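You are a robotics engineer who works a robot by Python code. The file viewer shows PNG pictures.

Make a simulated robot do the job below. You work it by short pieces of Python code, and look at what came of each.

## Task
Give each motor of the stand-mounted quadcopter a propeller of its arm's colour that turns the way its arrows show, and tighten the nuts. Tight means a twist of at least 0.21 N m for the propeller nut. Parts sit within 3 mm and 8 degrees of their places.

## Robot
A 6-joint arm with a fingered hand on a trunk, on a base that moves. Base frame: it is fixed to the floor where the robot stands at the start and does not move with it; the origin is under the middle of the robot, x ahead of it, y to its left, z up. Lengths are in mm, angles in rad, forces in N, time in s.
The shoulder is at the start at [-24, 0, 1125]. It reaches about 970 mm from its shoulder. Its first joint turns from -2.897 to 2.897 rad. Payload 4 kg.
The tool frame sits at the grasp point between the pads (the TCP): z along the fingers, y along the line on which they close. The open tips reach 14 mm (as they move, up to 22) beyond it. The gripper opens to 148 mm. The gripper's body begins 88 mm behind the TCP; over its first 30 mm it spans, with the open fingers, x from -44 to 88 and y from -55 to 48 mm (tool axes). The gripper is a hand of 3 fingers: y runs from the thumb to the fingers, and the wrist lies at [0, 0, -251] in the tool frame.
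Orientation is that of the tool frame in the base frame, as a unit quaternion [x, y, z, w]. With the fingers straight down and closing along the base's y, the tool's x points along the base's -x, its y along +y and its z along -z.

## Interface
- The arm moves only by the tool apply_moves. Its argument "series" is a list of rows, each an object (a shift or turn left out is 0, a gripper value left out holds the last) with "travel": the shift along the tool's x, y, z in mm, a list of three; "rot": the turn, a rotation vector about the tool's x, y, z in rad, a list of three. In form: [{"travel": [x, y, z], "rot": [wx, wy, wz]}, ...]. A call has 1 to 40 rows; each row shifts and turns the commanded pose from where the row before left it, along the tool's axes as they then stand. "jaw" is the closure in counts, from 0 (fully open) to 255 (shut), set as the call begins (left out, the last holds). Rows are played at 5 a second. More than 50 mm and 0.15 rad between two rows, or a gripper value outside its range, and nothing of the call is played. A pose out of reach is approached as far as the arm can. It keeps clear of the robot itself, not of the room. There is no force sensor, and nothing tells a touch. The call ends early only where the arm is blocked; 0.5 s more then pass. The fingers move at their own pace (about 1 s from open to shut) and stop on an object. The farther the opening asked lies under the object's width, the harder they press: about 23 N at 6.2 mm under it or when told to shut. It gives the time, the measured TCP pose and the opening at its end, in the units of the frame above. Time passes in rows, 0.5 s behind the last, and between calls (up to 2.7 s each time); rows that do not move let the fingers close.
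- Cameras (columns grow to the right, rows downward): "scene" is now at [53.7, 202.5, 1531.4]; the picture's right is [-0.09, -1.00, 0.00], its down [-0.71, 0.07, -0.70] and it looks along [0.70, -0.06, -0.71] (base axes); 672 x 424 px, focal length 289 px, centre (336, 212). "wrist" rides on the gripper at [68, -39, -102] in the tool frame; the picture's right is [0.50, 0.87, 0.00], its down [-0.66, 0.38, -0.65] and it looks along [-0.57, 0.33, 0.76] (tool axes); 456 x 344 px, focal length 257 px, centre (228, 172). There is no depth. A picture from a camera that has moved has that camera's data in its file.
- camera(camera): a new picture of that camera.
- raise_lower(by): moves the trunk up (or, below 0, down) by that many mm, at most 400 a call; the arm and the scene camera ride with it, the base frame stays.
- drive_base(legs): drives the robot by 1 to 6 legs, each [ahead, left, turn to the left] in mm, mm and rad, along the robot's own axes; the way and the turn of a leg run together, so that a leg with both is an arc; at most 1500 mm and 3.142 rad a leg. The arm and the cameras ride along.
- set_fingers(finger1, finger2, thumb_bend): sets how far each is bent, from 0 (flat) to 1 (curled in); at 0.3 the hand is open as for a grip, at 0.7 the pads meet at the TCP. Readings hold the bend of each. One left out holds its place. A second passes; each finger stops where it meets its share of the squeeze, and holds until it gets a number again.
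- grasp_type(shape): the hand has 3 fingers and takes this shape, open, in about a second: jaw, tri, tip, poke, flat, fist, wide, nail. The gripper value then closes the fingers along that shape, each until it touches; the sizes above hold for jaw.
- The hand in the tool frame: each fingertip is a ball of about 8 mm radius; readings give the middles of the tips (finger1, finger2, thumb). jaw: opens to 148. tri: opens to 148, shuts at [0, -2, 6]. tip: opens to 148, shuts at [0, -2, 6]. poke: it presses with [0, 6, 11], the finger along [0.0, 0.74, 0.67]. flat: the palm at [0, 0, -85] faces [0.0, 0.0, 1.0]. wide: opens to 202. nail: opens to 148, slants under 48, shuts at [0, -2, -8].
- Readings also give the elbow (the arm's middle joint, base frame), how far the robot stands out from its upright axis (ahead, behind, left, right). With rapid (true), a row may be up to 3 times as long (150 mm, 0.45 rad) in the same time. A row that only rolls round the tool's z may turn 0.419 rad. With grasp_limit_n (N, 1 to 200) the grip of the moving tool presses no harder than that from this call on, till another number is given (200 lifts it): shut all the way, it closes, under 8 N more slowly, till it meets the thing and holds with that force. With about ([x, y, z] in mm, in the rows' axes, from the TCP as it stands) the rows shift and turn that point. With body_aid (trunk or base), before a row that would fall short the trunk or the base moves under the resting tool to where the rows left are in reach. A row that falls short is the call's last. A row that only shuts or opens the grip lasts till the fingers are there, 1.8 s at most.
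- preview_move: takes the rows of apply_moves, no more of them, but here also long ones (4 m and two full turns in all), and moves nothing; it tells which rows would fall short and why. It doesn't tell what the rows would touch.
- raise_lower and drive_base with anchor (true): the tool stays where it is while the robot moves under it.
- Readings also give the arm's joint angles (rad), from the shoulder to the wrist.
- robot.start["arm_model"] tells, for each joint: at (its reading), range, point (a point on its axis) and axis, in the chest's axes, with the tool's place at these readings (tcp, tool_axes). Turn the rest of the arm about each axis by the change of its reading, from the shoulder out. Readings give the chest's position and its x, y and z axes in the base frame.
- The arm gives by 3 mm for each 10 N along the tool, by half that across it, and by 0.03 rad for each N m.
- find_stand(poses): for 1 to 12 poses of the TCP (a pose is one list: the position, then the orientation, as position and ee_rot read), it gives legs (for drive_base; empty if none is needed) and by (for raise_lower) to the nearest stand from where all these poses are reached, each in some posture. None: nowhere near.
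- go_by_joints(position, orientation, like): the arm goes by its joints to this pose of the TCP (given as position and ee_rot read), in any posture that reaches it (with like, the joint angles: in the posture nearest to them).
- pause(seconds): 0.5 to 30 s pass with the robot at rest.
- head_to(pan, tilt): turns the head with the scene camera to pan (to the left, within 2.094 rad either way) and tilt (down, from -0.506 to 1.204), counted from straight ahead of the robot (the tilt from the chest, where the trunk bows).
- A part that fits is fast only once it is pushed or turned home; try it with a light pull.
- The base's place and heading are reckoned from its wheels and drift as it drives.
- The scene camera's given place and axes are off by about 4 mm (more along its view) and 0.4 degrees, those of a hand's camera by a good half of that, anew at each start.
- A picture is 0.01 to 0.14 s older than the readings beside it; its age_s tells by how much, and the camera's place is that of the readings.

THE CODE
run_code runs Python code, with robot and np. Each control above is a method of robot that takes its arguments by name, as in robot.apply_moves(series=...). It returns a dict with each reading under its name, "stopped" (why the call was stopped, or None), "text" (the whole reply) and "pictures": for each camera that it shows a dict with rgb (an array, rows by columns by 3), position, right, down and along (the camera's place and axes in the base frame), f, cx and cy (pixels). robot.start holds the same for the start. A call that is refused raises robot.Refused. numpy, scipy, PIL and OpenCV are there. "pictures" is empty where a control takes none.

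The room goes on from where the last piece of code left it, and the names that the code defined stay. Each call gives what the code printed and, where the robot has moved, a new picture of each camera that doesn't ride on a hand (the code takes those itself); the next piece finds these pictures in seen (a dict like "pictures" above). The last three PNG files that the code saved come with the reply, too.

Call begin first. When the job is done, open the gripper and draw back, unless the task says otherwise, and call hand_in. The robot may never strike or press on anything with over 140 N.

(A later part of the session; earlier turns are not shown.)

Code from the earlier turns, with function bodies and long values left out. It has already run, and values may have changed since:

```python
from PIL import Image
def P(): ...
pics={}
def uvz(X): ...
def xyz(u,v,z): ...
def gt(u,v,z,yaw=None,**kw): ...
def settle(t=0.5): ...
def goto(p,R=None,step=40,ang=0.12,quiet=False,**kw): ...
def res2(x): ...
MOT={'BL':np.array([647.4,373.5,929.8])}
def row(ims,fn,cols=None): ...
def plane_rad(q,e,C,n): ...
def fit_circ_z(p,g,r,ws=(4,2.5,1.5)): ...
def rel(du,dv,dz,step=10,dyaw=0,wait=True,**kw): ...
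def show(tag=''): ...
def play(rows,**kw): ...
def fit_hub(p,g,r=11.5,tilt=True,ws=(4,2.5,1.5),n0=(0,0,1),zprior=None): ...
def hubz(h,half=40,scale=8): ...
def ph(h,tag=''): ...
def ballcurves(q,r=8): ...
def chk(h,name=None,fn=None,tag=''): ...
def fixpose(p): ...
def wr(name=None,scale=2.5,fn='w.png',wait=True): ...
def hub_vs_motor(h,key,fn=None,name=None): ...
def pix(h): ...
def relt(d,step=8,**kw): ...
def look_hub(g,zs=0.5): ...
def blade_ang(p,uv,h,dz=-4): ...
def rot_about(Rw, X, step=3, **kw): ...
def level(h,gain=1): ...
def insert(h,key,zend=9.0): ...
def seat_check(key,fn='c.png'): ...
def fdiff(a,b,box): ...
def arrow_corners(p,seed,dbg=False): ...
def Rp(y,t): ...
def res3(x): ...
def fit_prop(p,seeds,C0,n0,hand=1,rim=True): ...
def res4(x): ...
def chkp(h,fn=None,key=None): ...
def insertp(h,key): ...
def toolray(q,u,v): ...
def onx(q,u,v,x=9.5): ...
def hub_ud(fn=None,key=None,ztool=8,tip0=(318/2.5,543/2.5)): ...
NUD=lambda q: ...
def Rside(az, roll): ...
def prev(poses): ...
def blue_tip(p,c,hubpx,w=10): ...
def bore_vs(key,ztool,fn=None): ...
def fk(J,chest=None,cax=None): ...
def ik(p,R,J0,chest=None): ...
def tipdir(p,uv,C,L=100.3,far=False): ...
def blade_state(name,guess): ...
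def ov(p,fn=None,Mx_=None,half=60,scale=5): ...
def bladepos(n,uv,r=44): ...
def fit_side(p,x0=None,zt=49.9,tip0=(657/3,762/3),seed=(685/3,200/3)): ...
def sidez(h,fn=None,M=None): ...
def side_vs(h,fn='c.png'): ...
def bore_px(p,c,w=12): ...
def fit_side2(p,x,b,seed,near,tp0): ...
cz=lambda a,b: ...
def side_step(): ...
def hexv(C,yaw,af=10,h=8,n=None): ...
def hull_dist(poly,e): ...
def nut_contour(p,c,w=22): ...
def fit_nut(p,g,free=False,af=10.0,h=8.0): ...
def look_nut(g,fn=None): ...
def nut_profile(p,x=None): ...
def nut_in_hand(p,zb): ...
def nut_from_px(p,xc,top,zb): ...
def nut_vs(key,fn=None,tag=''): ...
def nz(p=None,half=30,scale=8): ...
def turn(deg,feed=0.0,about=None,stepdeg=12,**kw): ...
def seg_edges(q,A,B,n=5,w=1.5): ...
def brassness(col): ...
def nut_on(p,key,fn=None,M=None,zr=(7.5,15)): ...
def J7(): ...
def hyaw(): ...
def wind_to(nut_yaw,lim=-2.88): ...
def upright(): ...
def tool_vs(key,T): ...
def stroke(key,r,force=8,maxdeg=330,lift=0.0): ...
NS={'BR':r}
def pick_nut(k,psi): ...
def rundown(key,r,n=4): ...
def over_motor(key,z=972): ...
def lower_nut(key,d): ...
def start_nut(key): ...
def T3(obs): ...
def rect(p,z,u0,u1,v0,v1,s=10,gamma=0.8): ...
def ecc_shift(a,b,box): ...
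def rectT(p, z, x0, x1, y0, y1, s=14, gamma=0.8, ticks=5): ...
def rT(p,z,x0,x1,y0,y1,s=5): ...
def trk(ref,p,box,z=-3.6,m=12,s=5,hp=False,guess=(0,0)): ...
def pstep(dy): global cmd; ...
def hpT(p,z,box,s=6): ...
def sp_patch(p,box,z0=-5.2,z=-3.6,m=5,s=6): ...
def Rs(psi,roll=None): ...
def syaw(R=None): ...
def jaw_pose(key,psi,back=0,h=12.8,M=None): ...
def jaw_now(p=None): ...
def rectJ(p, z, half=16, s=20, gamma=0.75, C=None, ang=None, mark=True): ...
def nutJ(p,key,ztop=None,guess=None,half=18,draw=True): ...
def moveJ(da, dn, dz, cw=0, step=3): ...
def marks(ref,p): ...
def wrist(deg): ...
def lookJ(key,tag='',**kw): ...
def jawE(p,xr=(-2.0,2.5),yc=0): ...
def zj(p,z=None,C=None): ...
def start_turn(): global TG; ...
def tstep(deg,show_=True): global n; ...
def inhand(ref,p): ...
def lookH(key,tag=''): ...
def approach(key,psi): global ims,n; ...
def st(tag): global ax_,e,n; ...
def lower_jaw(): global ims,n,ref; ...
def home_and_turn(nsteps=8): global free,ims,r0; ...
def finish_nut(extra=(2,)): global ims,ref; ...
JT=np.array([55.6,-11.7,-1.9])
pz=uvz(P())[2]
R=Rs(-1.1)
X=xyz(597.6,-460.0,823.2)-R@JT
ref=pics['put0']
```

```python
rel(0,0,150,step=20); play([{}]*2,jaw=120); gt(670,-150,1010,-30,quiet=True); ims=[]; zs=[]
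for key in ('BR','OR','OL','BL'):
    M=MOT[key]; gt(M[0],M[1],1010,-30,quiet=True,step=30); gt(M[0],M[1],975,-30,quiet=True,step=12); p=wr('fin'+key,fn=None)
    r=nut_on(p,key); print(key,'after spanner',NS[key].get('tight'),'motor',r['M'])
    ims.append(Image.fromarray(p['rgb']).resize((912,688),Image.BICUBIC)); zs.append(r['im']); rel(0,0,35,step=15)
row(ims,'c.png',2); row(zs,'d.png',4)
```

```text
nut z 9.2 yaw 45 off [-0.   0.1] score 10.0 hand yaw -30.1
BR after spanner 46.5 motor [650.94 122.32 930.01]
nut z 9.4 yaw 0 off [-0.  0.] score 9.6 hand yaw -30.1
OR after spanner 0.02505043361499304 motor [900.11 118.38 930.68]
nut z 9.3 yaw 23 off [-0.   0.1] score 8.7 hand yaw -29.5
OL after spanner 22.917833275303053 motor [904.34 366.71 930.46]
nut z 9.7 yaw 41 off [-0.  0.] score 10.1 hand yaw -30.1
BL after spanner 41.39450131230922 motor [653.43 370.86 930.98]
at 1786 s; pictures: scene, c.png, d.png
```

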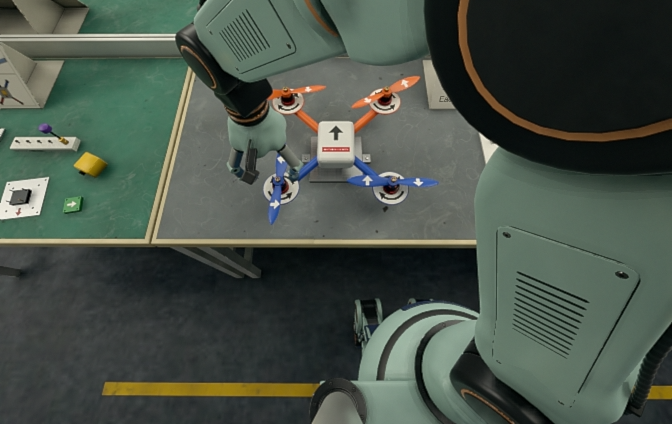

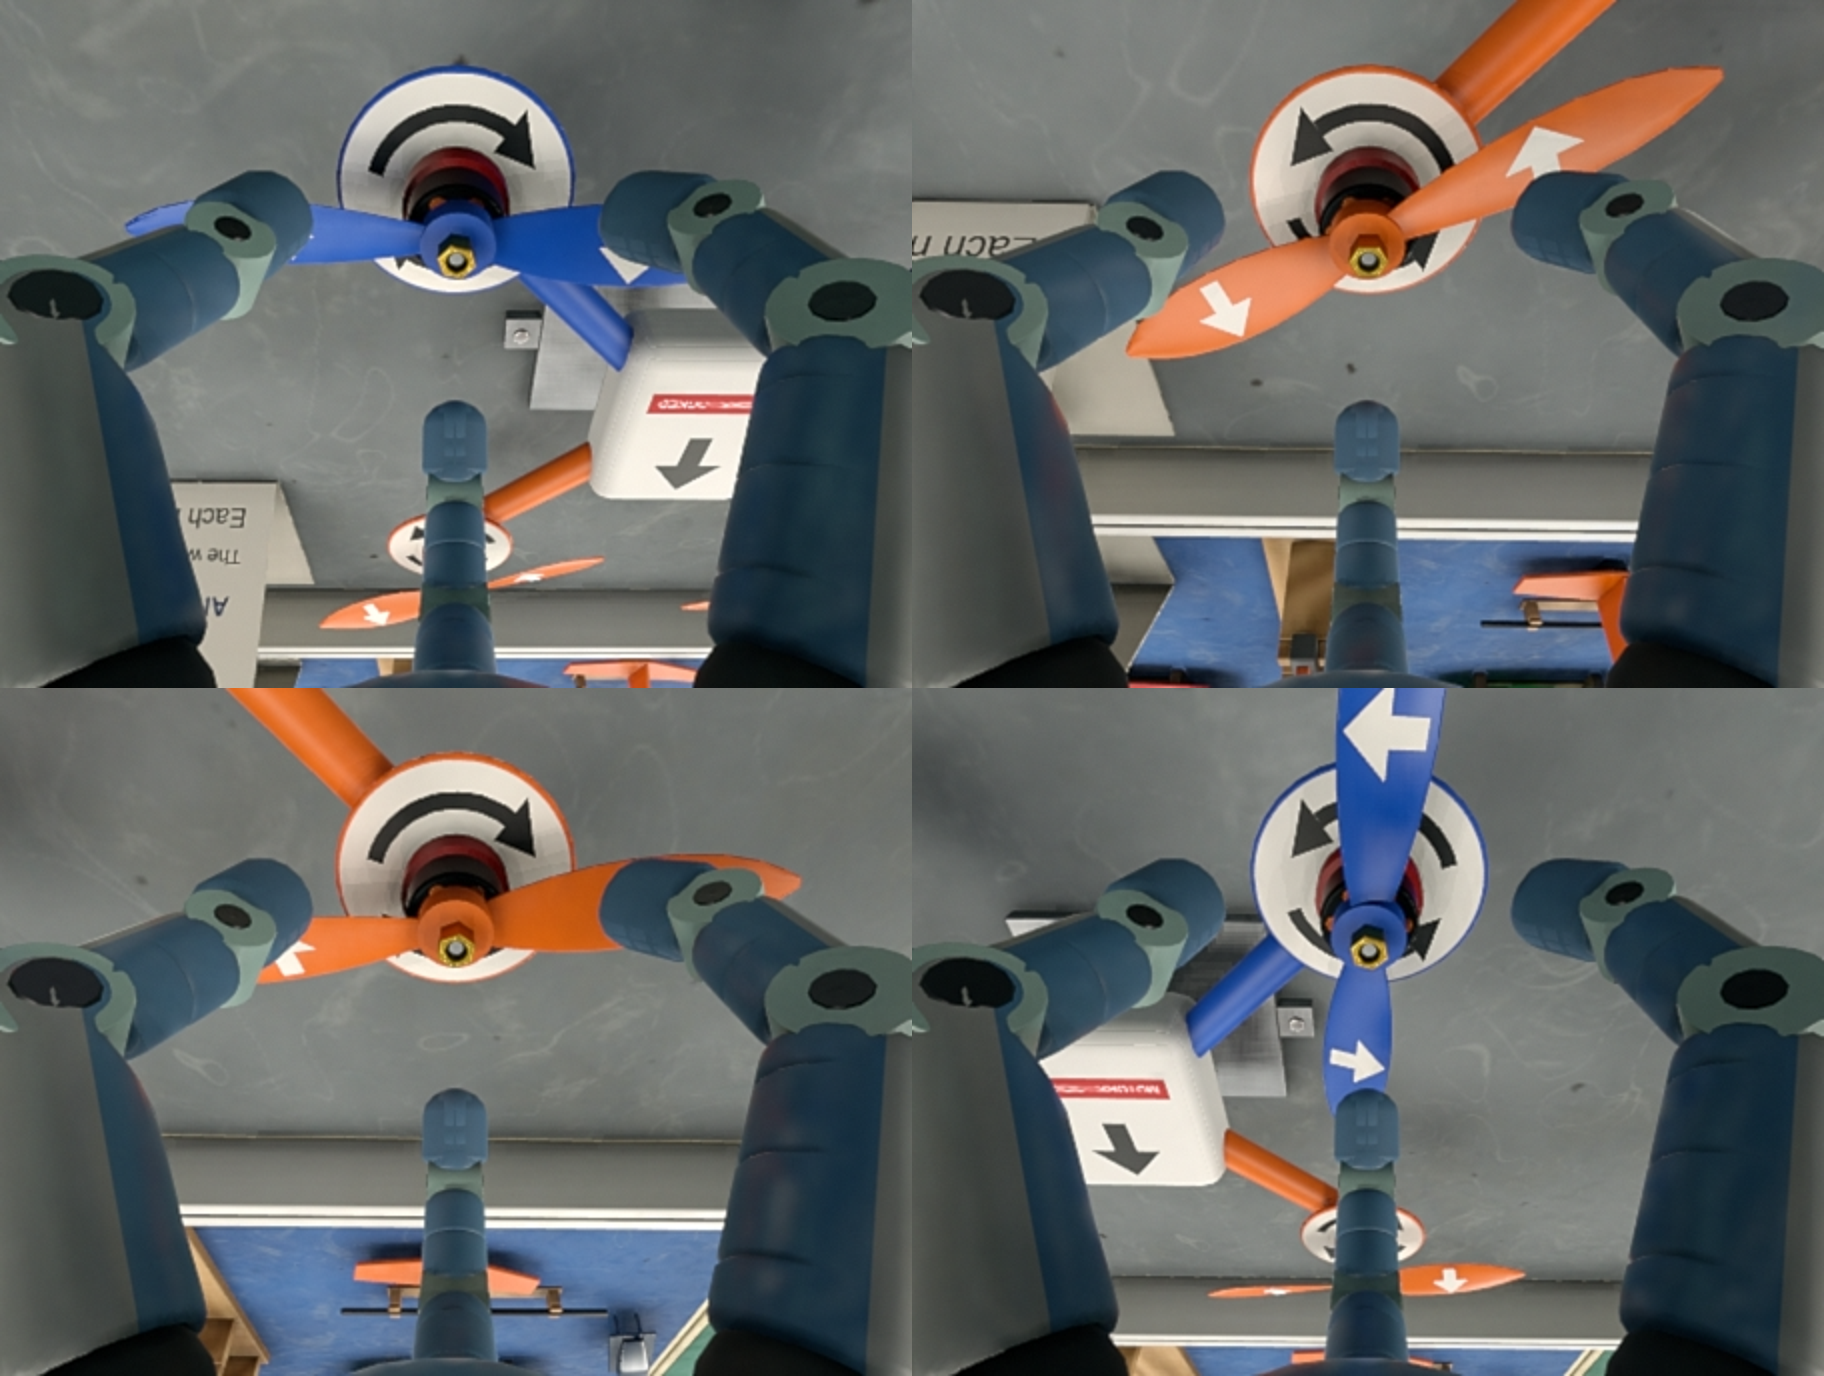

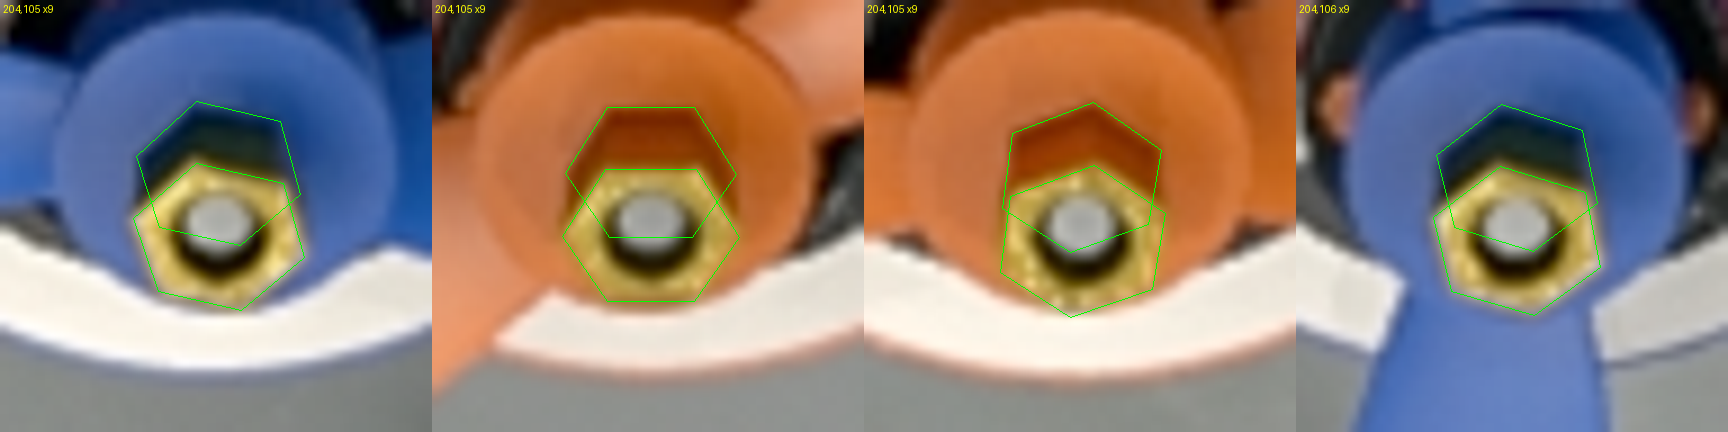

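```python
gt(650,200,1080,-30,quiet=True,step=30); gt(560,-380,1100,-40,quiet=True,step=35); play([{}]*5,jaw=0,grasp_limit_n=200); settle(); show()
s_=robot.camera(camera='scene')['pictures']['scene']; Image.fromarray(s_['rgb'][40:260,200:660]).resize((1610,770),Image.BICUBIC).save('c.png')
```

```text
TCP [ 557.16 -379.9  1101.9 ] yaw -39.7 tilt uv [ 0.1  -0.31] open 147.0 tips [[70.4, 41.0, 6.4], [-70.4, 40.6, 6.0], [0.0, -81.5, 6.0]] t 1795.0
at 1795 s; pictures: scene, c.png
```

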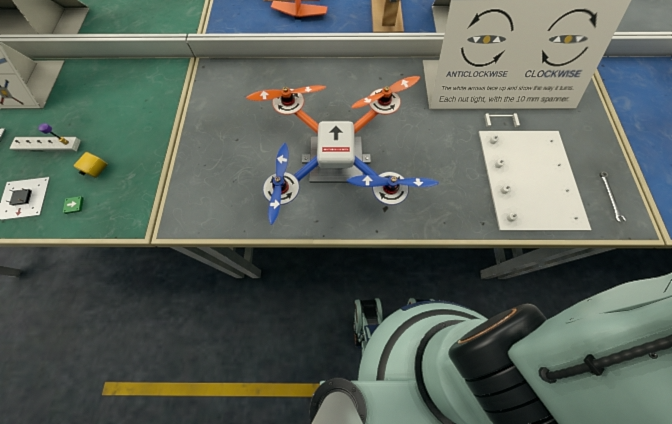

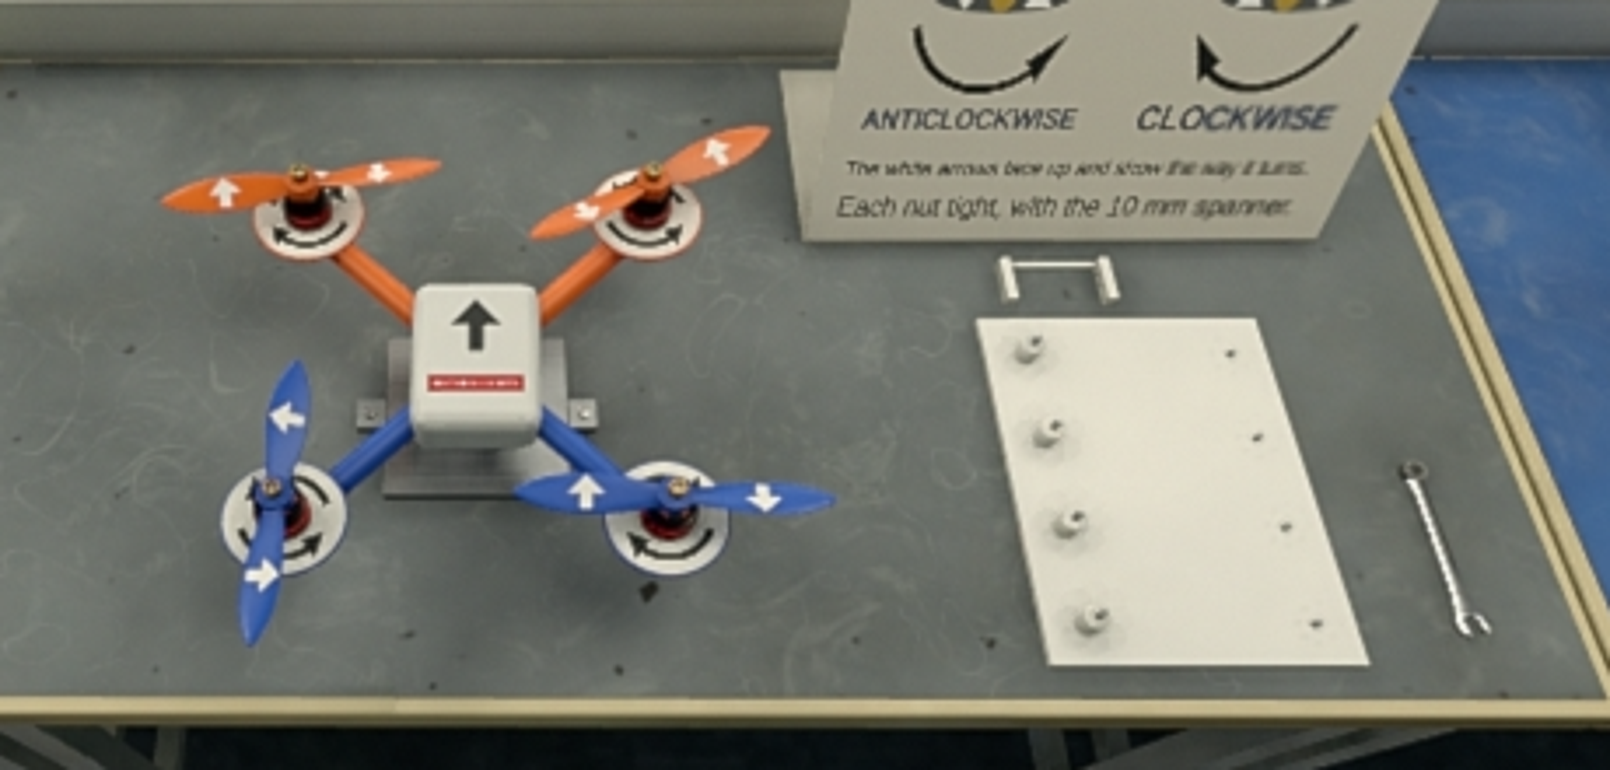

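Request:
hand_in()

```text
Handed in.
```

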